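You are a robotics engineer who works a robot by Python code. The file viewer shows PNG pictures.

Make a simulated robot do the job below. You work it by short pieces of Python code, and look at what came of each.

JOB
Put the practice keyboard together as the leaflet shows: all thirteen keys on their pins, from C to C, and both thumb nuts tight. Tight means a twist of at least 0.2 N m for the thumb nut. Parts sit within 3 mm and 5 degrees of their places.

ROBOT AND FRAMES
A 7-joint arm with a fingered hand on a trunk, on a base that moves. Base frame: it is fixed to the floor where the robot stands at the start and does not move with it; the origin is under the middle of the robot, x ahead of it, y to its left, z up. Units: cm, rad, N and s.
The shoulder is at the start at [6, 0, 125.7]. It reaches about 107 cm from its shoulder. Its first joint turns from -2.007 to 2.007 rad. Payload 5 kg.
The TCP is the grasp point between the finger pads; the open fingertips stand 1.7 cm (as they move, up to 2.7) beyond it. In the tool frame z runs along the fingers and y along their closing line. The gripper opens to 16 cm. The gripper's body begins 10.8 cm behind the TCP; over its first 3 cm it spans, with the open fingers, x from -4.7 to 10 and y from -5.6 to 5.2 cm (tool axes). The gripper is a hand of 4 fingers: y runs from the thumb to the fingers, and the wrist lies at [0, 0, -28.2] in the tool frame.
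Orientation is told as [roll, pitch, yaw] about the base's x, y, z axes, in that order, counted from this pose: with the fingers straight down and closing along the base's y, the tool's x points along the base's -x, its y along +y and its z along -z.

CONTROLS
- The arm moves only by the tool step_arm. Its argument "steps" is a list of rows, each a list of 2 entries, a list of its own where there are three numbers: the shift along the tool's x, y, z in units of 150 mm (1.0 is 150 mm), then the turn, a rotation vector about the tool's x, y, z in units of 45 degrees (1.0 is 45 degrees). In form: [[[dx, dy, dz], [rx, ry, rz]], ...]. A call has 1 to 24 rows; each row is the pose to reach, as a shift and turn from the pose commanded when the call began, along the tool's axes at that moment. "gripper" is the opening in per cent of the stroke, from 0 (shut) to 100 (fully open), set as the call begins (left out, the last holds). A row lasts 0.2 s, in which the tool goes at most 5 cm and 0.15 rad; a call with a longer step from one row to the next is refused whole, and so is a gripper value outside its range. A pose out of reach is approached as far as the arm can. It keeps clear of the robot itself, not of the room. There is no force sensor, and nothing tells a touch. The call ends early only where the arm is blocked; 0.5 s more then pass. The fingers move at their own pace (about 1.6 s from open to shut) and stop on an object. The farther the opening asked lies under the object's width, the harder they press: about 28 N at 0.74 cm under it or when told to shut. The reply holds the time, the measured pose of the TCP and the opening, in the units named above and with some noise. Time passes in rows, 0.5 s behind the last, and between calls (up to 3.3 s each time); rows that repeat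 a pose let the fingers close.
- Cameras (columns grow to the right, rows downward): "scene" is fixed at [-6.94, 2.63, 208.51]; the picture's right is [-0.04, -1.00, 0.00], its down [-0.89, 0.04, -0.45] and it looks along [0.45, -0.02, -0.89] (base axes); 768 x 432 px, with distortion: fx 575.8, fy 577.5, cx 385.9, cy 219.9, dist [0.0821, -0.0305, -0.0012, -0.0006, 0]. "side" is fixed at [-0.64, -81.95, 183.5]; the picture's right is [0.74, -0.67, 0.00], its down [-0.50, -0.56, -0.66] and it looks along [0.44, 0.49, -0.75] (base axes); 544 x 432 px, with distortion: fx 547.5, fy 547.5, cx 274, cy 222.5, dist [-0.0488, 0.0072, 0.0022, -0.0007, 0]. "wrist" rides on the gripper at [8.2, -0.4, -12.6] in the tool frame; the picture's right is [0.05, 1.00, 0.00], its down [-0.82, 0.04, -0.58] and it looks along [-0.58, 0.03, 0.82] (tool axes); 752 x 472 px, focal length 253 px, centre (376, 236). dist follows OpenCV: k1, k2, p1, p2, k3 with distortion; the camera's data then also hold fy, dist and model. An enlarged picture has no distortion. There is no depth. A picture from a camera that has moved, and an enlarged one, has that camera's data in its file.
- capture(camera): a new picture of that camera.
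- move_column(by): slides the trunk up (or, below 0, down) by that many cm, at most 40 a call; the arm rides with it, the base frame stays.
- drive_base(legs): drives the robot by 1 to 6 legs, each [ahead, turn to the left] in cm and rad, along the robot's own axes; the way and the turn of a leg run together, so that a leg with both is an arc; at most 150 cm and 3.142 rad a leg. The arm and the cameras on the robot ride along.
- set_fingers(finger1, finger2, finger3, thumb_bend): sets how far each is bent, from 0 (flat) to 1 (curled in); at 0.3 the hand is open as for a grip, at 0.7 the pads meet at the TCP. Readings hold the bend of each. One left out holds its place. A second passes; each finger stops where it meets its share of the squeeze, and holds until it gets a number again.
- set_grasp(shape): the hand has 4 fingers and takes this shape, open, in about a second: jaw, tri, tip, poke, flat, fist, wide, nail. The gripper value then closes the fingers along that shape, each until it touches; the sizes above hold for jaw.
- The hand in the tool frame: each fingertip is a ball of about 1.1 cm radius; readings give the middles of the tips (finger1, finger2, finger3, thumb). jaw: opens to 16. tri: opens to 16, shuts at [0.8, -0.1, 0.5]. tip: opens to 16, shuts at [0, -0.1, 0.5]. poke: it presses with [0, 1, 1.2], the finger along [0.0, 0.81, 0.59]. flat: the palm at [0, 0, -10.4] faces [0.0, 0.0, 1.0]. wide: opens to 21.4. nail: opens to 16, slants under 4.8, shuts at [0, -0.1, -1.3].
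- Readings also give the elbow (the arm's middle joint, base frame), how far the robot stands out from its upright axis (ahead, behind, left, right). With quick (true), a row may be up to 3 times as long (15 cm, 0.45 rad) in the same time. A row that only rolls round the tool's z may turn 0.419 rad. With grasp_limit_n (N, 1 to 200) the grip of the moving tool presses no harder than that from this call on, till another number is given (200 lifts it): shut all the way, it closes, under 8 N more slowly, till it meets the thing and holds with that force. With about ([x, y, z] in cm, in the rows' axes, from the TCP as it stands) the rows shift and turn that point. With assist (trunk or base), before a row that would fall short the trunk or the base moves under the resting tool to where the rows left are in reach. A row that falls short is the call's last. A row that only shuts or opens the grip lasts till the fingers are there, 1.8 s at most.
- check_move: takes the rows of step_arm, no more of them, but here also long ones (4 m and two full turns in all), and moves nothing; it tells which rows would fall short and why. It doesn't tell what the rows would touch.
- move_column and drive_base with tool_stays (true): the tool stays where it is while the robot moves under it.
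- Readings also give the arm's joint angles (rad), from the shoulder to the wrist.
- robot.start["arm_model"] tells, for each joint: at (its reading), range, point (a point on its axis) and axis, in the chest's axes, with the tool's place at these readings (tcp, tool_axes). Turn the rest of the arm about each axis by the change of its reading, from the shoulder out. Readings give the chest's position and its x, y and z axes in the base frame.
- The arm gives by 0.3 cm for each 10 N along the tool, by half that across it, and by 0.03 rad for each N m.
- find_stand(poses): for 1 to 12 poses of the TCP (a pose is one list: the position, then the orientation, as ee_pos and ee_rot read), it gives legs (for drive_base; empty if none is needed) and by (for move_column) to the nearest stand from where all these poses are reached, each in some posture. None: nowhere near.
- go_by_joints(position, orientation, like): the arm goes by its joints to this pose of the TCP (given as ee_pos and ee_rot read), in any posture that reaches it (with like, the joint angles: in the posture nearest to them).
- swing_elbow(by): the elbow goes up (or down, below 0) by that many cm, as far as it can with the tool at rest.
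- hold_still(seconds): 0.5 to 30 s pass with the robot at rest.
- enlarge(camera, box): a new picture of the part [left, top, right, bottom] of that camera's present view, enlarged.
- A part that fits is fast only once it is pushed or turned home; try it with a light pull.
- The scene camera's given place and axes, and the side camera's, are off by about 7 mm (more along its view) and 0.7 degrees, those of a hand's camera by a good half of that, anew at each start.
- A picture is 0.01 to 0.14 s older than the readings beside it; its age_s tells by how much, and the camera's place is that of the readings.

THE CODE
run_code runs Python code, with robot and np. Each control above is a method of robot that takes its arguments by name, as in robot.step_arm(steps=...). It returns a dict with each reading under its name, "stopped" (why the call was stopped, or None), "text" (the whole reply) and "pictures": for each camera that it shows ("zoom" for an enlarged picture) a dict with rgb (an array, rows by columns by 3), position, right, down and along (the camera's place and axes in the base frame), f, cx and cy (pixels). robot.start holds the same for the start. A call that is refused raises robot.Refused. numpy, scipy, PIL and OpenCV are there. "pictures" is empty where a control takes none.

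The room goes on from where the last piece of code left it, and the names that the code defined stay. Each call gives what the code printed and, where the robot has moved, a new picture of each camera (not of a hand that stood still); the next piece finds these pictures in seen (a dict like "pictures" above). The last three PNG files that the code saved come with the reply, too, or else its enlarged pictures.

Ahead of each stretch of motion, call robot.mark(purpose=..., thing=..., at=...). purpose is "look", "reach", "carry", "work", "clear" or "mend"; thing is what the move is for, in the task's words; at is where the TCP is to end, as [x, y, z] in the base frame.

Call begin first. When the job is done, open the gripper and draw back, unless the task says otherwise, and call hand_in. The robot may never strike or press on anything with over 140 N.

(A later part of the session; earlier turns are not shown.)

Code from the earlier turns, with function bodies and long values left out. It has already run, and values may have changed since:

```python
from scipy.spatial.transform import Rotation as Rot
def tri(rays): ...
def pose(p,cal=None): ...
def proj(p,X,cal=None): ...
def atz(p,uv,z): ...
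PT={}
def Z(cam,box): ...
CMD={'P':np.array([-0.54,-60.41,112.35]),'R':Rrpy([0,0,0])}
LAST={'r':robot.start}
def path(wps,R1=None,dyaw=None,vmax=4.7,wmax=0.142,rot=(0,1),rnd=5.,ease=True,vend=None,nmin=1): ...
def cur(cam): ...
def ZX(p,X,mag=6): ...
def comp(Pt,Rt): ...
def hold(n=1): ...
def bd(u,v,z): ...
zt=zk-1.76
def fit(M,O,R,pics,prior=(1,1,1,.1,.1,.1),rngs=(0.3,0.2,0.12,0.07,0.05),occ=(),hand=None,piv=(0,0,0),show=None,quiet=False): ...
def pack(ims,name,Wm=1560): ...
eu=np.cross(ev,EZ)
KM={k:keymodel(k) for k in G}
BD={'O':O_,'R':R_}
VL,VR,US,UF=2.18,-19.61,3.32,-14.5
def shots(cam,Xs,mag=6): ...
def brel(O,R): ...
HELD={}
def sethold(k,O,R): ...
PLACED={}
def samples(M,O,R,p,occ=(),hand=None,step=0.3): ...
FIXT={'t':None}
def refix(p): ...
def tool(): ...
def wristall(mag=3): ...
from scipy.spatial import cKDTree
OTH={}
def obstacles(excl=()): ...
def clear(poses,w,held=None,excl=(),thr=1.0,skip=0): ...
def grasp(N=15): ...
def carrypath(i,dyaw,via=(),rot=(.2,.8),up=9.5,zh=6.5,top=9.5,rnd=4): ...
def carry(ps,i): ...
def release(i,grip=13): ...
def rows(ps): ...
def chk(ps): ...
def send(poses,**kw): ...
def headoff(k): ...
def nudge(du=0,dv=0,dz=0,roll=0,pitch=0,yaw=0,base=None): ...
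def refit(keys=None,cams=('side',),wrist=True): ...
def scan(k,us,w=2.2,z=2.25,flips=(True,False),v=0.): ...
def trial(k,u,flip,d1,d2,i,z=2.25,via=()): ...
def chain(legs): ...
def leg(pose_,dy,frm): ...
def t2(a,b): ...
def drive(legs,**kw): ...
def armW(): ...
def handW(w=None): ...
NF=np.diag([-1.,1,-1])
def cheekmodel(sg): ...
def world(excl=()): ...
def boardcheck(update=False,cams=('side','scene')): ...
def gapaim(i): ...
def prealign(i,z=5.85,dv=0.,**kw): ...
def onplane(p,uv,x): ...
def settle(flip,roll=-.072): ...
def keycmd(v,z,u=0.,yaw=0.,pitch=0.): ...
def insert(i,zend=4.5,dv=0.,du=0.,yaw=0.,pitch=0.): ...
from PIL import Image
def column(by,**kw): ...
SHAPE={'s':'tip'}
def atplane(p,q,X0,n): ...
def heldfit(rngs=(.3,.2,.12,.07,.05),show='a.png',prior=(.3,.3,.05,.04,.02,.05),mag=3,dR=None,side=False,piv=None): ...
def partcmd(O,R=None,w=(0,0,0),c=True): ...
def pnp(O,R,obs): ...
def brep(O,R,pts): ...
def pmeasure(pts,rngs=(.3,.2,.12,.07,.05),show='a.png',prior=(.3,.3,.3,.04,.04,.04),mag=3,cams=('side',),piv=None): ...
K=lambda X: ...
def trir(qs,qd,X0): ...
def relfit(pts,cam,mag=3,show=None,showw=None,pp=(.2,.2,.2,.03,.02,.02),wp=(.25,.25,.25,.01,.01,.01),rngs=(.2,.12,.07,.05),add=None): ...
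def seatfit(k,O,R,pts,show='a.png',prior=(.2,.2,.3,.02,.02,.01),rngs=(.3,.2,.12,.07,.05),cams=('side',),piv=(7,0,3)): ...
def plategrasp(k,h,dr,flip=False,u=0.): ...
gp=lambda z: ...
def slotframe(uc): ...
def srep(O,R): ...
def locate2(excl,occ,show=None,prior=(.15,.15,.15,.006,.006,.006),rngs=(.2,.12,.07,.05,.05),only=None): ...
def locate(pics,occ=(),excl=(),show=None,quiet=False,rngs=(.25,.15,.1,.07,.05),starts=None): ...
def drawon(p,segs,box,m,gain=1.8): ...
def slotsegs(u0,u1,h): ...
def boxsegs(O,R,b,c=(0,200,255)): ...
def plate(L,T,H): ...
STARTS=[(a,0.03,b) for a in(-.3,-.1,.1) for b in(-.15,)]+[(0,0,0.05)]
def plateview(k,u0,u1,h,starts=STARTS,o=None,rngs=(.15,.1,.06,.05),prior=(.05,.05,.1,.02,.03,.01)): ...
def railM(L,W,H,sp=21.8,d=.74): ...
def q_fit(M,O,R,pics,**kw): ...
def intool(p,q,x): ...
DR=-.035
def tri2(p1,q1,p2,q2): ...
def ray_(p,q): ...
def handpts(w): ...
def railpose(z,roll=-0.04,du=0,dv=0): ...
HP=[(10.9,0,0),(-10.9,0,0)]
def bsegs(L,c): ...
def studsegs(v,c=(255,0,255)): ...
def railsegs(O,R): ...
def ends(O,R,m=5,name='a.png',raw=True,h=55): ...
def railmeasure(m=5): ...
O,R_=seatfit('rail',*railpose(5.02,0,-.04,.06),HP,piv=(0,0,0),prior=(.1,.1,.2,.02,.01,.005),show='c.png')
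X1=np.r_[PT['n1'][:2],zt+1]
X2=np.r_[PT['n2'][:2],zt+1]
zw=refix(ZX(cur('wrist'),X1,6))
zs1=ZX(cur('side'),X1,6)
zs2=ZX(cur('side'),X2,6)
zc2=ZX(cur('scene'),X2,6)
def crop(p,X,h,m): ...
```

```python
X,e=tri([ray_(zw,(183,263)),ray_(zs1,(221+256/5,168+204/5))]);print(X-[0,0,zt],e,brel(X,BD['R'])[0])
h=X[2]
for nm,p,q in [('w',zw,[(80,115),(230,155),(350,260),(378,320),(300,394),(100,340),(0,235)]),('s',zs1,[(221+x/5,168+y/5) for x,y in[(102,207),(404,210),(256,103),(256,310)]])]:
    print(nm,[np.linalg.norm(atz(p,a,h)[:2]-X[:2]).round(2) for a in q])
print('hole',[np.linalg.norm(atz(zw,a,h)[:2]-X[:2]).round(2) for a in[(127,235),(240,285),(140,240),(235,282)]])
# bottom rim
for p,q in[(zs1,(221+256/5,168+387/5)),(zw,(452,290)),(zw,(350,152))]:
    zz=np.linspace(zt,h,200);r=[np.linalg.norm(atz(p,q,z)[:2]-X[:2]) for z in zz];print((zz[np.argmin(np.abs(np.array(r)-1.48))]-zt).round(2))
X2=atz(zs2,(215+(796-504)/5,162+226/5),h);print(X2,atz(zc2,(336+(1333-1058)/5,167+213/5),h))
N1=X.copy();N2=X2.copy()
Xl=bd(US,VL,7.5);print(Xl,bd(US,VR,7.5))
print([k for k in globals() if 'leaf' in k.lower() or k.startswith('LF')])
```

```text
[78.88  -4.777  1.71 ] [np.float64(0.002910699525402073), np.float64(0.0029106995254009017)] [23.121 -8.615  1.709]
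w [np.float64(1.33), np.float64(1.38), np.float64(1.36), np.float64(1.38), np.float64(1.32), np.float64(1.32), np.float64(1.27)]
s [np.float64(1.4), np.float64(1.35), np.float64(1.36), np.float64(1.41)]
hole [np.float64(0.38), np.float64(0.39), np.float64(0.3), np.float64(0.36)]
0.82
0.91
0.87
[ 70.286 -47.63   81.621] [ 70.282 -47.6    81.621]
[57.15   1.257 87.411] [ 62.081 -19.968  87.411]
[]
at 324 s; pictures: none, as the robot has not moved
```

```python
PLACED['rail']=(bd(3.25,-8.64,5.04),BD['R']@Rot.from_euler('z',1.568).as_matrix())
OTH['n1']=(np.r_[N1[:2],zt],OTH['n1'][1]);OTH['n2']=(np.r_[N2[:2],zt],OTH['n2'][1])
_hp_nail=handpts
SP={'v':((9.5,.7),(12.4,-1.1))}
def handpts(w):
    if SHAPE['s']!='tip': return _hp_nail(w)
    out=[];y=w/2+1.06
    def seg(a,b,r,n=5): out.extend([np.r_[np.array(a)+(np.array(b)-np.array(a))*t,r] for t in np.linspace(0,1,n)])
    seg((0,y,.92),(0,y+1.84,-1.09),1.08);seg((0,y+1.84,-1.09),(0,y+3.15,-4.85),1.2);seg((0,y+3.15,-4.85),(0,3.8,-11),1.3)
    for x in(3,-3):
        for ty,tz in SP['v']:
            seg((x,ty,tz),(x,ty,tz-2.7),1.1);seg((x,ty,tz-2.7),(x,ty*.6+2.6,tz*.5-6.3),1.25);seg((x,ty*.6+2.6,tz*.5-6.3),(x,3.8,-11),1.35)
    y+=.2;seg((0,-y,.75),(0,-y-1.11,-1.55),1.25);seg((0,-y-1.11,-1.55),(0,-y-3.65,-4.5),1.35);seg((0,-y-3.65,-4.5),(0,-4,-11),1.5)
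    for x in(-2.2,2.2):
        for yy in(-3,3): out.append([x,yy,-13.3,2.9])
    out.append([8.8,-.3,-13.5,1.9]);seg((0,0,-18),(0,0,-30),4.6)
    return np.array(out)
def RY(deg,roll=DR): return BD['R']@Rot.from_euler('z',deg,degrees=True).as_matrix()@NF@Rot.from_rotvec([roll,0,0]).as_matrix()
SHAPE['s']='tip'
D=obstacles(('n1','n2'));names=np.concatenate([[k]*len(v) for k,v in D.items()]);tr=cKDTree(np.vstack(list(D.values())))
def scan(C,w,degs):
    h=handpts(w);out=[]
    for a in degs:
        R=RY(a);P=C-R@np.array([0,-.1,.84]);d,j=tr.query(P+h[:,:3]@R.T);d=d-h[:,3]
        ok=~np.isin(names[j],['rail','studs']);m=np.argmin(np.where(ok,d,9));out.append(f"{a}:{d[m]:.1f}{names[j[m]][:2]}")
    return ' '.join(out)
for nm,v,degs in(('L',VL,range(-50,100,10)),('R',VR,range(110,270,10))):
    for z in(8.7,8.0,7.4):
        print(nm,z,scan(bd(US,v,z),2.6,degs))
    print(nm,'open',scan(bd(US,v,7.4),3.4,degs))
SHAPE['s']='jaw'
Lf=D['leaflet'];b=(Lf-BD['O'])@BD['R']
for z in(1,7,10): m=np.abs(b[:,2]-z)<.5;i=np.argmin(b[m][:,1]);j=np.argmax(b[m][:,1]);print(z,b[m][i].round(1),b[m][j].round(1))
p=Z('side',[160,100,250,172]);Image.fromarray(np.clip(p['rgb']*1.3,0,255).astype(np.uint8)).resize((1088,864),Image.BICUBIC).save('a.png')
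```

```text
L 8.7 -50:-0.6le -40:0.2cL -30:0.5cL -20:0.8cL -10:1.1cL 0:2.6cL 10:1.3cL 20:1.0cL 30:0.6cL 40:0.3cL 50:0.1cL 60:0.1cL 70:0.1cL 80:0.1cL 90:0.1na
L 8.0 -50:-0.9le -40:-0.3cL -30:0.1cL -20:0.5cL -10:1.2cL 0:2.2cL 10:1.0cL 20:0.6cL 30:0.2cL 40:-0.1cL 50:-0.5cL 60:-0.6cL 70:-0.6cL 80:-0.6cL 90:-0.6cL
L 7.4 -50:-0.9le -40:-0.4cL -30:0.0cL -20:0.6cL -10:1.3cL 0:2.0cL 10:1.2cL 20:0.6cL 30:0.2cL 40:-0.3cL 50:-0.7cL 60:-0.9cL 70:-0.9cL 80:-0.9cL 90:-0.9cL
L open -50:-0.9le -40:-0.3cL -30:0.1cL -20:1.1cL -10:2.7na 0:2.3cL 10:1.4cL 20:0.6k2 30:0.0k2 40:-0.2cL 50:-0.6cL 60:-1.0cL 70:-0.9cL 80:-0.9cL 90:-0.9cL
R 8.7 110:0.1cR 120:0.1cR 130:0.2cR 140:0.4cR 150:0.7cR 160:1.0cR 170:1.4cR 180:3.2cR 190:1.6cR 200:0.9cR 210:0.5cR 220:0.2cR 230:0.0cR 240:-0.1cR 250:-0.1cR 260:-0.1cR
R 8.0 110:-0.6cR 120:-0.6cR 130:-0.4cR 140:-0.1cR 150:0.3cR 160:0.7cR 170:1.1cR 180:2.3cR 190:1.2cR 200:0.6cR 210:0.2cR 220:-0.2cR 230:-0.6cR 240:-0.7cR 250:-0.8cR 260:-0.8cR
R 7.4 110:-1.0cR 120:-0.9cR 130:-0.6cR 140:-0.2cR 150:0.2cR 160:0.7cR 170:1.3cR 180:2.1cR 190:1.8cR 200:0.6cR 210:0.1cR 220:-0.3cR 230:-0.8cR 240:-1.0cR 250:-1.1cR 260:-1.1cR
R open 110:-0.9cR 120:-0.9cR 130:-0.6cR 140:-0.1cR 150:0.3cR 160:0.8cR 170:1.5cR 180:2.3cR 190:2.7na 200:1.2cR 210:0.2cR 220:-0.3cR 230:-0.7cR 240:-1.1cR 250:-1.0cR 260:-1.1cR
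1 [9.5 7.8 1.3] [ 9.6 49.7  1.3]
7 [13.1  7.8  7.2] [13.2 49.8  7.2]
10 [14.8  7.8 10.2] [15.  49.8 10.2]
at 324 s; pictures: a.png
```

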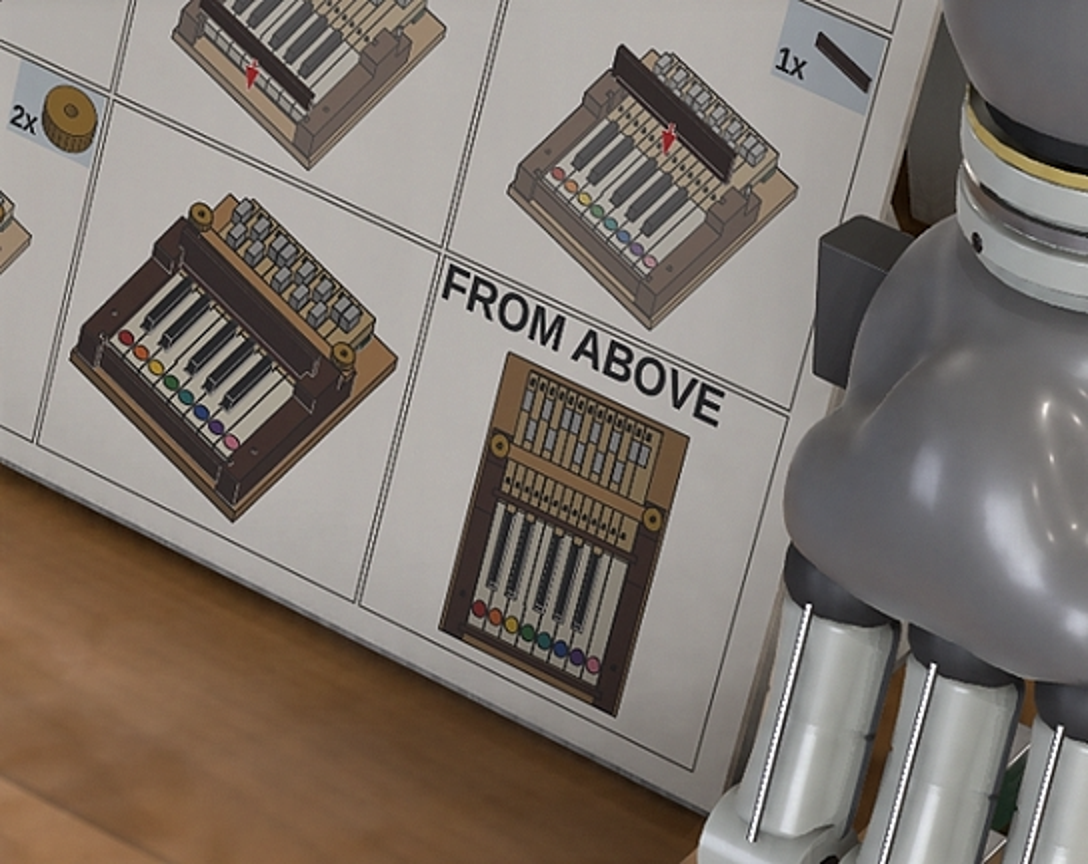

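```python
_samples_w=samples
def samples(M,O,R,p,occ=(),hand=None,step=0.3):
    if 'nut' not in M: return _samples_w(M,O,R,p,occ,hand,step)
    o,Rc=pose(p);c=R.T@(o-O);a0=np.arctan2(c[1],c[0]);da=np.arccos(min(.99,M['r']/np.hypot(*c[:2])));X=[];T=[];W=[]
    def arc(r,z,aa,w):
        for a in aa: X.append([r*np.cos(a),r*np.sin(a),z]);T.append([-np.sin(a),np.cos(a),0]);W.append(w)
    arc(M['r']-.04,M['H']-.01,a0+np.linspace(da+.1,2*np.pi-da-.1,30),1.)
    arc(M['r']-.02,M['H']-.06,a0+np.linspace(-da+.1,da-.1,24),.5)
    arc(M['r']-.03,M['z0'],a0+np.linspace(-da+.1,da-.1,26),.8)
    arc(M['rh'],M['H']-.03,np.linspace(0,2*np.pi,16,endpoint=False),.6)
    for a in(a0-da,a0+da):
        for z in np.linspace(M['z0']+.12,M['H']-.15,6): X.append([M['r']*np.cos(a),M['r']*np.sin(a),z]);T.append([0,0,1]);W.append(1.)
    X,T,W=np.array(X),np.array(T,float),np.array(W);Xw=O+X@R.T;uv=proj(p,Xw);hh,ww=p['rgb'].shape[:2]
    ok=(uv[:,0]>4)&(uv[:,0]<ww-4)&(uv[:,1]>4)&(uv[:,1]<hh-4)
    if hand is not None:
        d=o-Xw;L=np.linalg.norm(d,axis=1);d/=L[:,None];rel=hand[None,:,:3]-Xw[:,None];t=np.clip((rel*d[:,None]).sum(2),0,(L-4)[:,None])
        ok&=(np.linalg.norm(rel-t[...,None]*d[:,None],axis=2)>hand[None,:,3]+.05).all(1)
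    return X[ok],T[ok],W[ok]
NUT=dict(nut=True,r=1.39,H=1.70,z0=.72,rh=.33,B=[((-1.1,1.1),(-1.1,1.1),(0,1.7)),((-1.39,1.39),(-.5,.5),(.72,1.7)),((-.5,.5),(-1.39,1.39),(.72,1.7))],E=[],H_=[],C=[])
for z0 in(.66,.72,.78):
  for rr in(1.36,1.39,1.42):
    NUT.update(z0=z0,r=rr);print(z0,rr,end=' ');fit(NUT,np.r_[N1[:2],zt],np.eye(3),[zw,zs1],prior=(.3,.3,.2,.001,.001,.001),rngs=(.15,.1,.06,.04))
NUT.update(z0=.72,r=1.39)
O1,_=fit(NUT,np.r_[N1[:2],zt],np.eye(3),[zw,zs1],prior=(.3,.3,.2,.001,.001,.001),rngs=(.15,.1,.06,.04),show='a.png')
O2,_=fit(NUT,np.r_[N2[:2],zt],np.eye(3),[zs2],prior=(.3,.3,.01,.001,.001,.001),rngs=(.15,.1,.06,.04),show='b.png');print(O1,O2)
```

```text
0.66 1.36 fit d [-0.024 -0.     0.041] [-0. -0. -0.] sd [0.026 0.017 0.032] [0.001 0.001 0.001] inl 189 / 207
0.66 1.39 fit d [ 0.087  0.069 -0.071] [-0.  0.  0.] sd [0.029 0.018 0.037] [0.001 0.001 0.001] inl 159 / 206
0.66 1.42 fit d [ 0.185  0.151 -0.185] [-0.  0.  0.] sd [0.034 0.02  0.043] [0.001 0.001 0.001] inl 120 / 206
0.72 1.36 fit d [-0.093 -0.038  0.094] [ 0.  0. -0.] sd [0.026 0.017 0.033] [0.001 0.001 0.001] inl 180 / 208
0.72 1.39 fit d [ 0.028  0.034 -0.043] [-0.  0.  0.] sd [0.028 0.018 0.035] [0.001 0.001 0.001] inl 163 / 207
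0.72 1.42 fit d [ 0.111  0.081 -0.12 ] [-0.  0.  0.] sd [0.034 0.023 0.044] [0.001 0.001 0.001] inl 117 / 206
0.78 1.36 fit d [-0.052 -0.021  0.069] [ 0. -0. -0.] sd [0.029 0.019 0.035] [0.001 0.001 0.001] inl 159 / 207
0.78 1.39 fit d [-0.064 -0.026  0.042] [-0.  0.  0.] sd [0.028 0.02  0.036] [0.001 0.001 0.001] inl 170 / 208
0.78 1.42 fit d [-0.006 -0.027 -0.008] [-0.  0.  0.] sd [0.039 0.029 0.05 ] [0.001 0.001 0.001] inl 121 / 206
fit d [ 0.028  0.034 -0.043] [-0.  0.  0.] sd [0.028 0.018 0.035] [0.001 0.001 0.001] inl 163 / 207
fit d [-0.028 -0.008 -0.   ] [-0.  0.  0.] sd [0.014 0.01  0.01 ] [0.001 0.001 0.001] inl 88 / 108
[78.908 -4.743 79.868] [ 70.259 -47.638  79.911]
at 324 s; pictures: a.png, b.png
```

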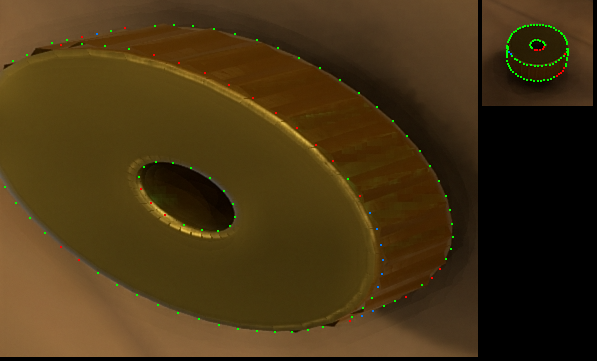

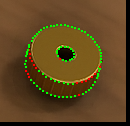

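```python
NUT.update(z0=.67,r=1.365,H=1.72);KM['nutm']=NUT
O1,_=fit(NUT,np.r_[N1[:2],zt],np.eye(3),[zw,zs1],prior=(.3,.3,.02,.001,.001,.001),rngs=(.15,.1,.06,.04));O1[2]=zt
OTH['n1']=(O1,OTH['n1'][1]);OTH['n2']=(O2,OTH['n2'][1])
def nutgrasp(O,deg,zc=1.25):
    R=RY(deg);return O+[0,0,zc]-R@np.array([0,-.1,.84]),R
Pg,Rg=nutgrasp(O1,20);Ph=Pg+[0,0,3.3]
P0=CMD['P'].copy()
ps=path([P0+[0,0,3.6]+eu*.5,bd(15,-7.8,11),Ph],Rg,dyaw=-70,rot=(.12,.95),rnd=4)
print(len(ps));clear(ps,2.2,thr=1.5,skip=0);print(chk(ps))
sv=dict(CMD);SHAPE['s']='tip'
CMD.update(P=Ph,R=Rg);clear(hold(1),16,thr=4,excl=('n1',));clear([(Pg,Rg)],4.2,thr=4,excl=('n1',));CMD.update(sv);SHAPE['s']='jaw'
```

```text
fit d [-0.002  0.012 -0.001] [-0.  0.  0.] sd [0.014 0.01  0.017] [0.001 0.001 0.001] inl 190 / 207
11
clearance {('rail', 'hand'): (0.71, 1), ('name', 'hand'): (0.36, 1), ('k1', 'hand'): (0.15, 1), ('E', 'hand'): (1.21, 1)}
every row is in reach
clearance {('C1', 'hand'): (3.06, 1), ('wb', 'hand'): (0.09, 1)}
clearance {('board', 'hand'): (2.01, 1), ('C1', 'hand'): (2.48, 1), ('wb', 'hand'): (3.87, 1), ('D', 'hand'): (3.9, 1), ('k2', 'hand'): (3.57, 1)}
at 324 s; pictures: scene, wrist, side
```

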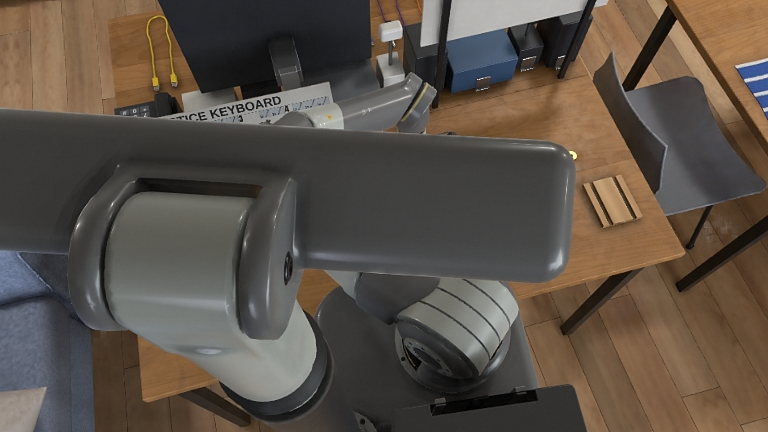

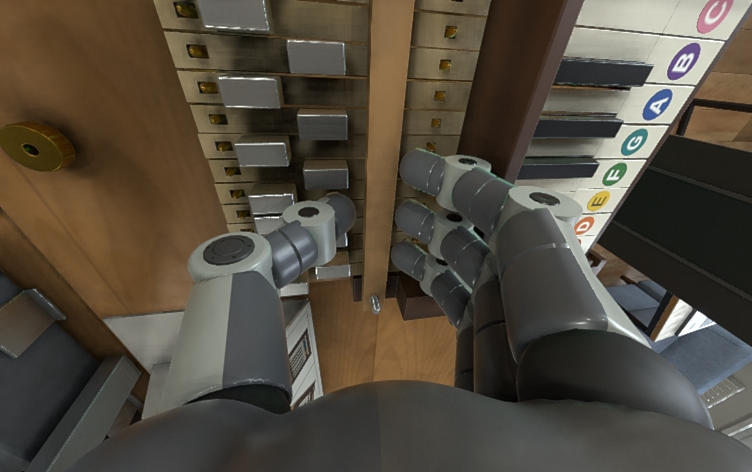

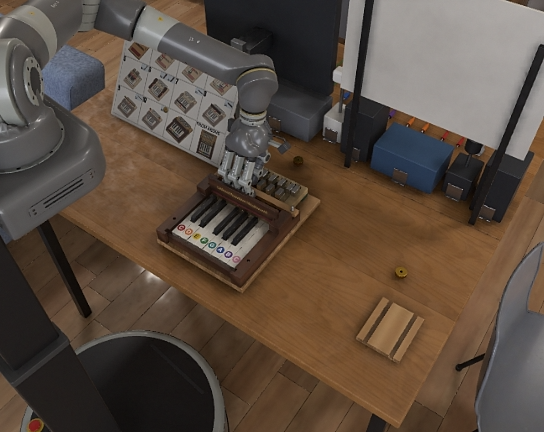

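```python
D=obstacles(())
for k in('wb','mount','leaflet'):
    X=D[k];d=np.linalg.norm(X[:,:2]-O1[:2],axis=1)
    print(k,[(z,d[np.abs(X[:,2]-zt-z)<2].min().round(1),X[np.abs(X[:,2]-zt-z)<2][d[np.abs(X[:,2]-zt-z)<2].argmin()][:2].round(0).tolist()) for z in(2,10,20,30,40) if (np.abs(X[:,2]-zt-z)<2).any()])
Pm=bd(14,-7.8,11.5);Rm=RY(50,-.07)
ps=path([P0+[0,0,3.9]+eu*.5,Pm],Rm,dyaw=-40,rot=(.2,1),rnd=3,vend=1.5);clear(ps,2.2,thr=1.5)
sv=dict(CMD);SHAPE['s']='tip';CMD.update(P=Pm,R=Rm);clear(hold(1),16,thr=4)
ps2=path([Ph+[0,0,3]-eu*1,Ph],Rg,dyaw=-30,rot=(0,.8),rnd=4,vmax=2.5);print(len(ps2));clear(ps2[:3],13,thr=4);clear(ps2,9,thr=4);CMD.update(sv);SHAPE['s']='jaw'
```

```text
wb [(2, np.float64(10.2), [89.0, -3.0]), (10, np.float64(10.2), [89.0, -3.0]), (20, np.float64(10.2), [89.0, -3.0]), (30, np.float64(9.2), [88.0, -8.0]), (40, np.float64(9.2), [88.0, -8.0])]
mount [(40, np.float64(54.3), [25.0, -11.0])]
leaflet [(2, np.float64(20.4), [63.0, 8.0]), (10, np.float64(17.9), [68.0, 10.0]), (20, np.float64(16.4), [74.0, 11.0])]
clearance {('rail', 'hand'): (0.67, 1), ('name', 'hand'): (0.33, 1), ('k1', 'hand'): (0.12, 1), ('E', 'hand'): (1.17, 1)}
clearance {('k2', 'hand'): (3.84, 1)}
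6
clearance {('D', 'hand'): (2.02, 3), ('k1', 'hand'): (3.2, 2), ('C1', 'hand'): (3.39, 2), ('wb', 'hand'): (2.66, 3), ('leaflet', 'hand'): (2.83, 3), ('pins', 'hand'): (3.49, 3)}
clearance {('E', 'hand'): (3.5, 1), ('D', 'hand'): (2.02, 3), ('k1', 'hand'): (3.2, 2), ('C1', 'hand'): (2.64, 5), ('pins', 'hand'): (2.41, 4), ('leaflet', 'hand'): (2.68, 4), ('wb', 'hand'): (2.44, 6), ('n1', 'hand'): (3.57, 6)}
at 324 s; pictures: none, as the robot has not moved
```

```python
robot.mark(purpose='reach',thing='thumb nut',at=list(map(float,Pg)))
send(ps)
r=robot.set_grasp(shape='tip');SHAPE['s']='tip';LAST['r']=r
ps2=path([Ph+[0,0,3]-eu*1,Ph],Rg,dyaw=-30,rot=(0,.8),rnd=4,vmax=2.2)
send(ps2,gripper=27)
FIXT['t']=None;locate(wristall(),starts=STARTS[1:])
def nutfit(O,R=np.eye(3),side=True,prior=(.3,.3,.1,.001,.001,.001),rngs=(.25,.15,.1,.06,.04),show='a.png',piv=(0,0,1.2)):
    cs=[O+R@np.array([x,y,z]) for x in(-1.6,1.6) for y in(-1.6,1.6) for z in(0,1.8)]
    pics=[refix(p) for p in shots('wrist',cs,4)]+(shots('side',cs,6) if side else [])
    NP['p']=pics
    return fit(NUT,O,R,pics,hand=handW(),prior=prior,rngs=rngs,show=show,piv=piv)
NP={}
O,_=nutfit(O1,side=False,prior=(.3,.3,.2,.001,.001,.001));P,R=tool();print(O-O1,R.T@(O-P))
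```

```text
t 326.1 stop None pos [69.63 -6.12 91.31] err [-0.18 -0.07 -0.11] roterr [ 0.    -0.001 -0.004] open 2.08 q [-0.64  1.58 -1.13  1.56 -1.19 -1.41  0.06] chest 138.39
  tips [[2.97, 2.13, 0.73], [-0.08, 2.11, 0.58], [-3.04, 2.09, 0.59], [-0.06, -2.29, 0.37]]
t 328.9 stop None pos [78.6  -4.96 85.02] err [-0.24 -0.25 -0.28] roterr [-0.003  0.002 -0.003] open 6.24 q [-0.45  1.7  -1.09  1.12 -1.29 -1.31  0.78] chest 138.14
  tips [[3.03, 12.22, -1.23], [-0.06, 3.59, 0.63], [-3.01, 12.47, -1.46], [0.0, -5.11, 0.5]]
start [-0.1   0.03 -0.15] total [-0.044  0.031 -0.121]  [ 0.002 -0.     0.003]  inl 136 / 212
start [ 0.1   0.03 -0.15] total [ 0.073  0.007 -0.153]  [ 0.001  0.    -0.002]  inl 85 / 225
start [0.   0.   0.05] total [-0.03   0.011 -0.055]  [-0.001 -0.002  0.004]  inl 132 / 212
fit d [0.05  0.032 0.052] [-0.  0.  0.] sd [0.015 0.013 0.04 ] [0.001 0.001 0.001] inl 103 / 108
[0.05  0.032 0.052] [-0.397 -0.116  5.191]
at 329 s; pictures: scene, wrist, side, a.png
```

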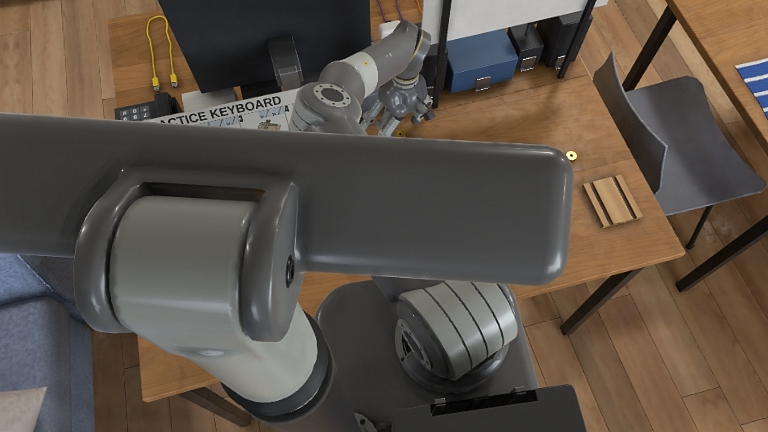

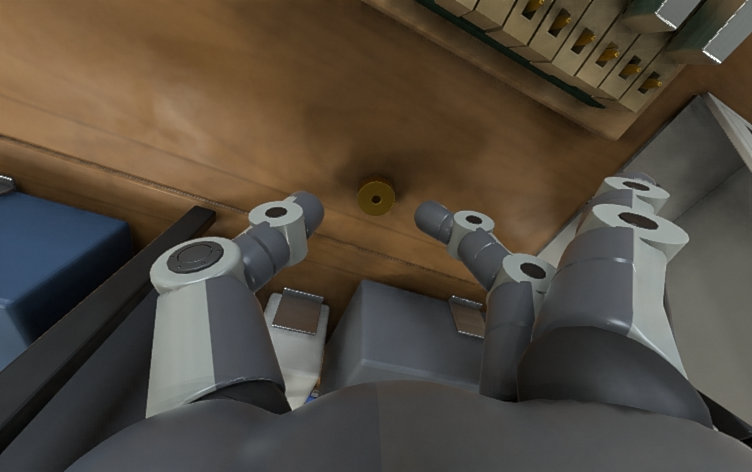

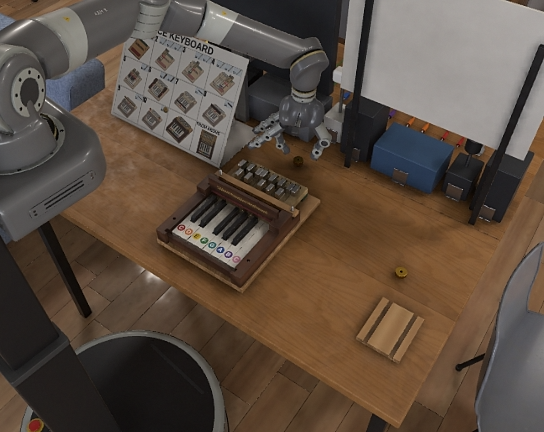

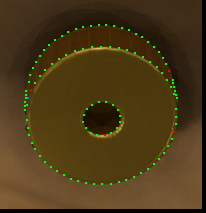

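```python
On=O.copy();On[2]=zt
def sphsegs(p,C,r,c):
    o,_=pose(p);d=(C-o)/np.linalg.norm(C-o);a=np.cross(d,[0,0,1.]);a/=np.linalg.norm(a);b=np.cross(d,a);t=np.linspace(0,2*np.pi,25)
    X=C+r*(np.cos(t)[:,None]*a+np.sin(t)[:,None]*b);return [(x,y,c) for x,y in zip(X[:-1],X[1:])]
def tipview(dz=.3,name='a.png',ms=4,mw=2):
    P,R=tool();T=np.array(robot.hold_still.__self__.start['fingertips'] if False else LAST['r']['fingertips']);ims=[]
    Cs=[P+R@(T[i]+[0,0,dz]) for i in(1,3)]
    for cam,m in(('side',ms),('wrist',mw)):
        p=shots(cam,[c+R@np.array([x,y,z]) for c in Cs for x in(-1.5,1.5) for y in(-1.5,1.5) for z in(-1.5,1.5)],6 if cam=='side' else 4)[0];p=refix(p) if cam=='wrist' else p
        uv=proj(p,np.array(Cs));h=1.9*p['f']/np.linalg.norm(Cs[0]-pose(p)[0]);box=[*(uv.min(0)-h),*(uv.max(0)+h)]
        ims.append(drawon(p,sphsegs(p,Cs[0],1.08,(0,255,0))+sphsegs(p,Cs[1],1.2,(0,255,0)),box,m))
    pack(ims,name)
r=robot.capture(camera='wrist');print([k for k in r.keys()],r.get('fingertips'))
if r.get('fingertips'): LAST['r']['fingertips']=r['fingertips'];LAST['r']['opening']=r['opening']
tipview()
```

```text
['stopped', 'text', 'taken', 'pictures'] None
at 329 s; pictures: a.png
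```

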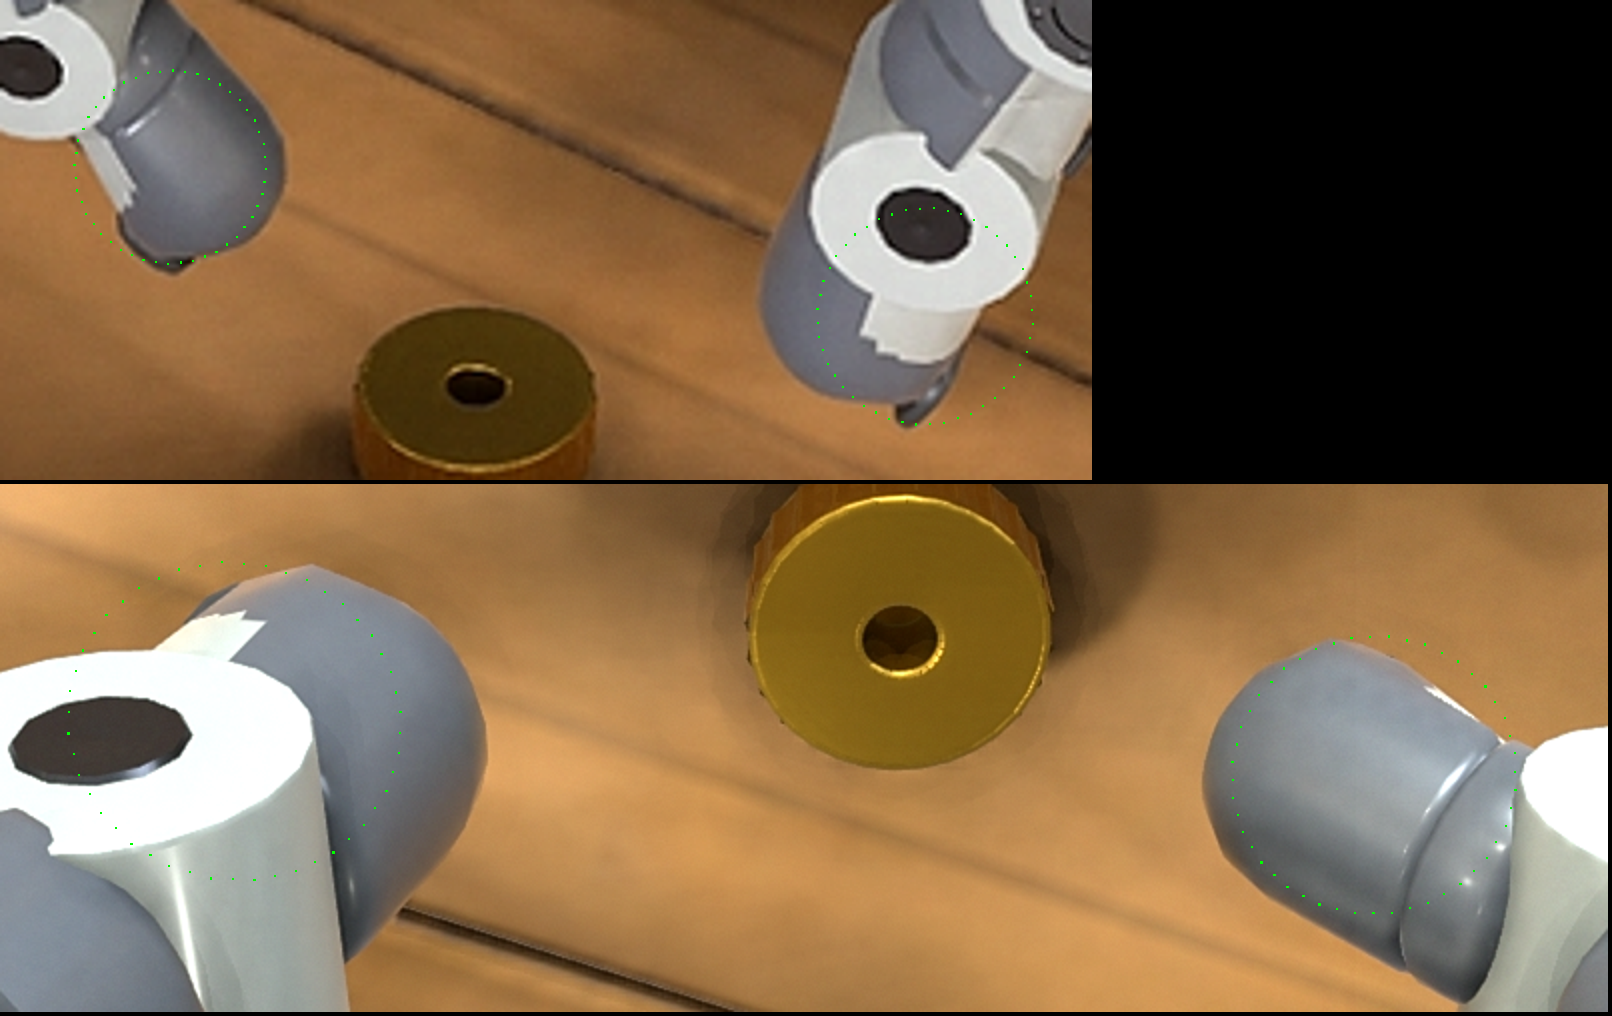

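```python
Pg,Rg=nutgrasp(On,20,1.32);Pt,Rt=comp(Pg,Rg)
send(path([Pt+[0,0,1.3],Pt],Rt,rnd=1,vmax=2))
FIXT['t']=None;locate(wristall(),starts=STARTS[1:])
O,_=nutfit(On,side=False,prior=(.3,.3,.3,.001,.001,.001));P,R=tool();print(O-On,'nut in tool',R.T@(O+[0,0,1.2]-P));tipview(name='b.png')
```

```text
t 330.1 stop None pos [78.85 -4.6  82.04] err [-0.24 -0.2  -0.18] roterr [-0.003 -0.    -0.003] open 4.45 q [-0.42  1.75 -1.07  1.04 -1.29 -1.28  0.8 ] chest 138.14
  tips [[3.0, 12.54, -1.52], [0.0, 3.11, 0.65], [-3.02, 11.85, -0.84], [0.06, -3.51, 0.43]]
start [-0.1   0.03 -0.15] total [-0.087  0.059 -0.08 ]  [0.002 0.001 0.   ]  inl 63 / 147
start [ 0.1   0.03 -0.15] total [ 0.065  0.05  -0.074]  [0.002 0.002 0.   ]  inl 91 / 152
start [0.   0.   0.05] total [ 0.079  0.022 -0.017]  [-0. -0.  0.]  inl 96 / 152
fit d [-0.033  0.06  -0.066] [-0.  0.  0.] sd [0.015 0.013 0.034] [0.001 0.001 0.001] inl 101 / 108
[-0.033  0.059 -0.066] nut in tool [-0.078 -0.126  1.008]
at 330 s; pictures: scene, wrist, side, a.png, b.png
```

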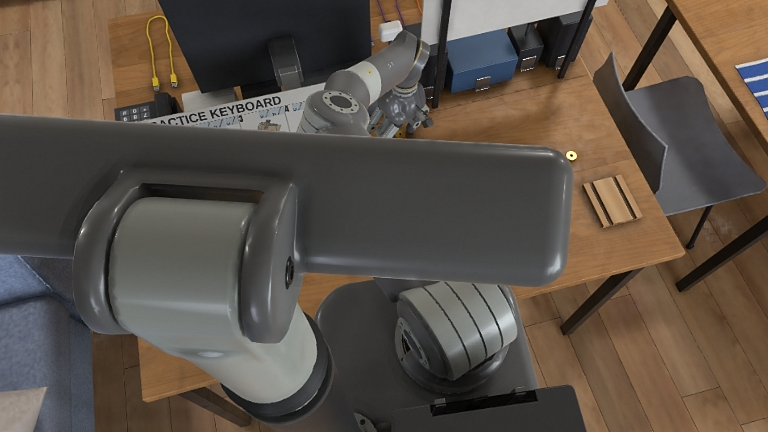

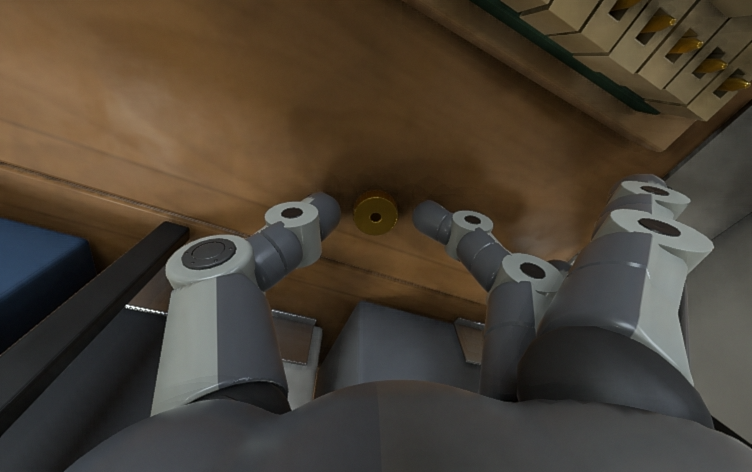

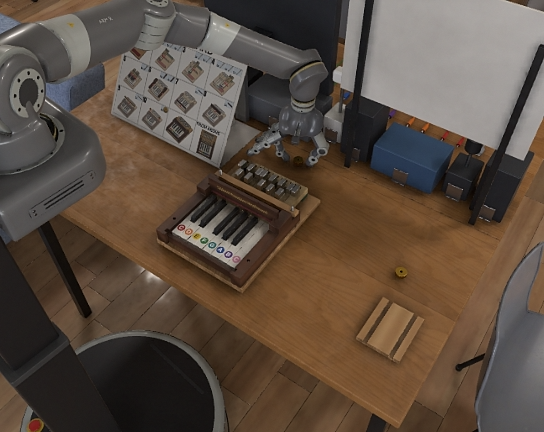

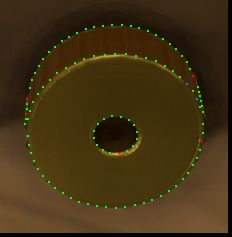

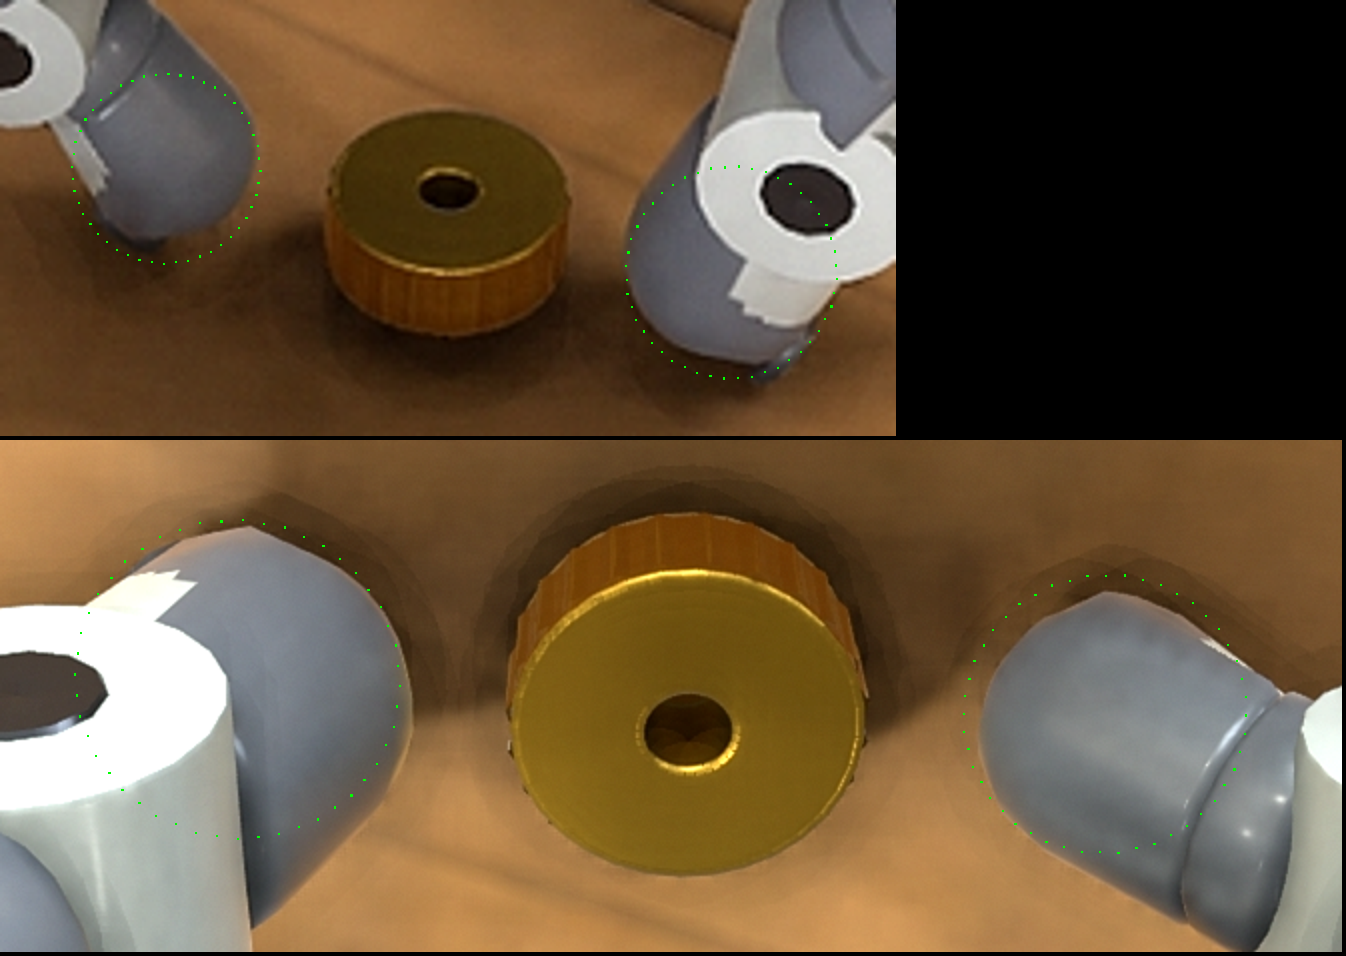

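```python
send([nudge(dz=-.1)],gripper=0,grasp_limit_n=10)
FIXT['t']=None;locate(wristall(),starts=STARTS[1:])
O,R_=nutfit(O,side=True,prior=(.2,.2,.1,.03,.03,.001));P,R=tool();print(O-On,'nut in tool',R.T@(O+R_@[0,0,1.2]-P),R.T@R_[:,2]);tipview(dz=.15,name='b.png')
```

```text
t 330.8 stop None pos [78.86 -4.63 81.84] err [-0.23 -0.23 -0.28] roterr [-0.006 -0.001 -0.003] open 3.58 q [-0.42  1.75 -1.08  1.04 -1.29 -1.27  0.8 ] chest 138.14
  tips [[3.0, 12.54, -1.52], [0.0, 2.67, 0.63], [-3.0, 11.92, -1.04], [-0.04, -3.06, 0.42]]
start [-0.1   0.03 -0.15] total [-0.013  0.02  -0.172]  [0.001 0.001 0.001]  inl 96 / 148
start [ 0.1   0.03 -0.15] total [-0.002  0.016 -0.154]  [0.001 0.    0.002]  inl 99 / 148
start [0.   0.   0.05] total [ 0.016 -0.015 -0.093]  [-0.001 -0.002  0.002]  inl 97 / 148
fit d [ 0.028  0.015 -0.022] [-0.007 -0.005 -0.   ] sd [0.013 0.011 0.023] [0.011 0.01  0.001] inl 191 / 216
[ 0.001  0.066 -0.088] nut in tool [-0.043 -0.074  0.965] [-0.001  0.04  -0.999]
at 331 s; pictures: scene, wrist, side, a.png, b.png
```

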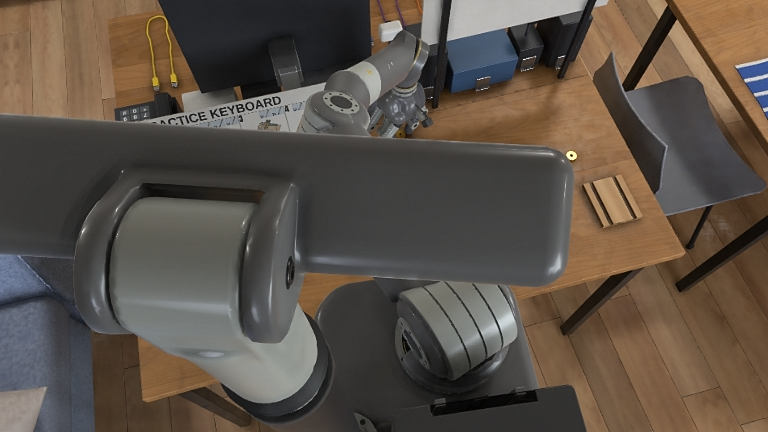

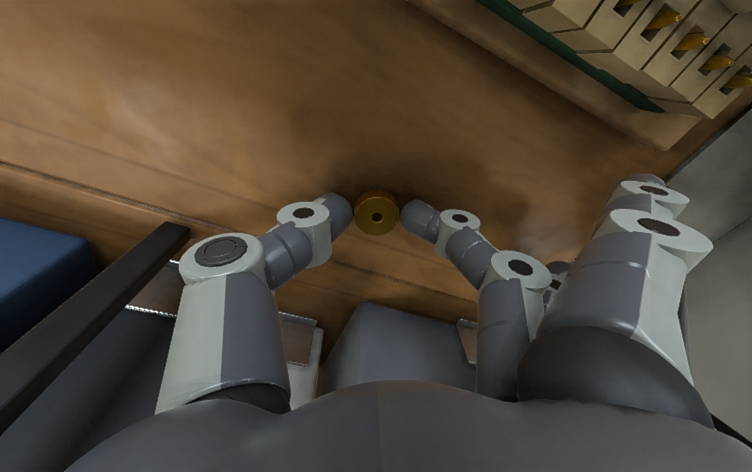

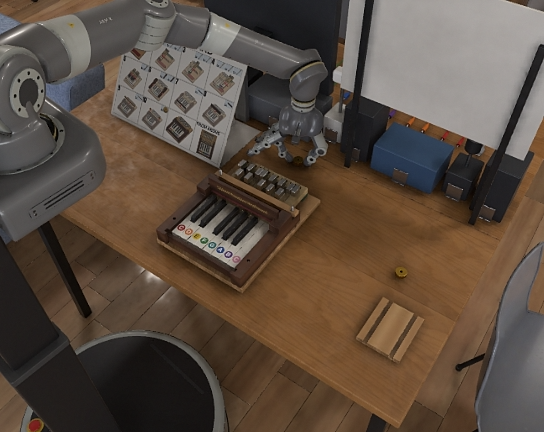

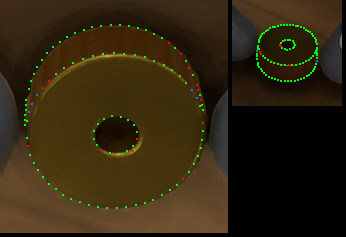

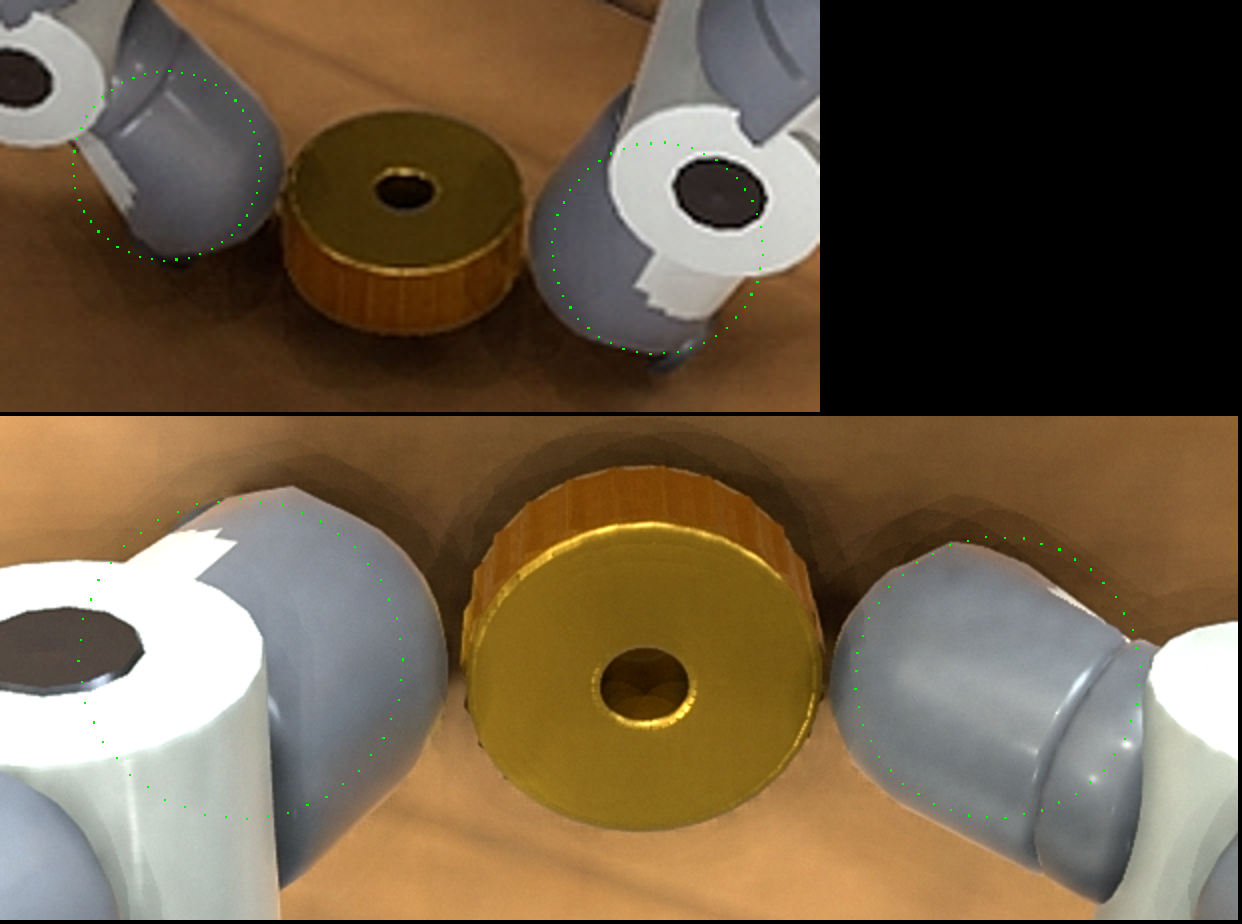

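```python
send(hold(1),gripper=0,grasp_limit_n=10)
FIXT['t']=None;locate(wristall(),starts=STARTS[1:])
O,R_=nutfit(O,side=True,prior=(.2,.2,.1,.03,.03,.001));P,R=tool();print(O-On,'nut in tool',R.T@(O+R_@[0,0,1.2]-P),R.T@R_[:,2]);tipview(dz=.15,name='b.png')
OTH.pop('n1');sethold('nutm',O,R_)
def nutcmd(C,deg,c=True):
    """tool pose that sets the held nut upright with its foot at C; deg = hand's yaw against the board"""
    R0=RY(deg,0);a=R0@HELD['R'][:,2];w=np.cross(a,[0,0,1.]);R=Rot.from_rotvec(w).as_matrix()@R0;P=C-R@HELD['o']
    return comp(P,R) if c else (P,R)
Pt,Rt=nutcmd(bd(US,VL,8.3),38,c=False);P0=CMD['P'].copy()
ps=path([P0+[0,0,5],bd(12,-8.5,13),bd(3.5,-4,13.2),bd(3.2,1.8,12.4),Pt],Rt,rot=(.15,.8),rnd=5,vmax=4)
print(len(ps));clear(ps,2.6,held='nutm',thr=2.5,skip=1);print(chk(ps))
```

```text
t 331.9 stop None pos [78.84 -4.62 81.8 ] err [-0.25 -0.21 -0.32] roterr [-0.006 -0.    -0.003] open 2.49 q [-0.42  1.75 -1.08  1.04 -1.29 -1.27  0.8 ] chest 138.14
  tips [[2.99, 11.84, -0.92], [0.01, 2.02, 0.48], [-2.97, 11.44, -0.61], [0.07, -2.48, 0.3]]
start [-0.1   0.03 -0.15] total [-0.014  0.021 -0.181]  [0.001 0.    0.001]  inl 95 / 147
start [ 0.1   0.03 -0.15] total [-0.002  0.022 -0.163]  [ 0.001 -0.     0.002]  inl 97 / 147
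start [0.   0.   0.05] total [ 0.016 -0.014 -0.1  ]  [-0.001 -0.002  0.002]  inl 95 / 147
fit d [-0.003 -0.003  0.017] [-0.007  0.001 -0.   ] sd [0.013 0.012 0.025] [0.011 0.01  0.001] inl 159 / 183
[-0.003  0.054 -0.07 ] nut in tool [-0.046 -0.099  0.917] [-0.005  0.038 -0.999]
10
clearance {('C1', 'hand'): (2.22, 3), ('pins', 'hand'): (2.42, 3), ('leaflet', 'hand'): (2.46, 3), ('name', 'hand'): (1.69, 7), ('studs', 'held'): (0.74, 10), ('cL', 'hand'): (1.14, 10), ('cL', 'held'): (1.29, 10), ('studs', 'hand'): (1.7, 10)}
every row is in reach
at 332 s; pictures: scene, wrist, side, a.png, b.png
```

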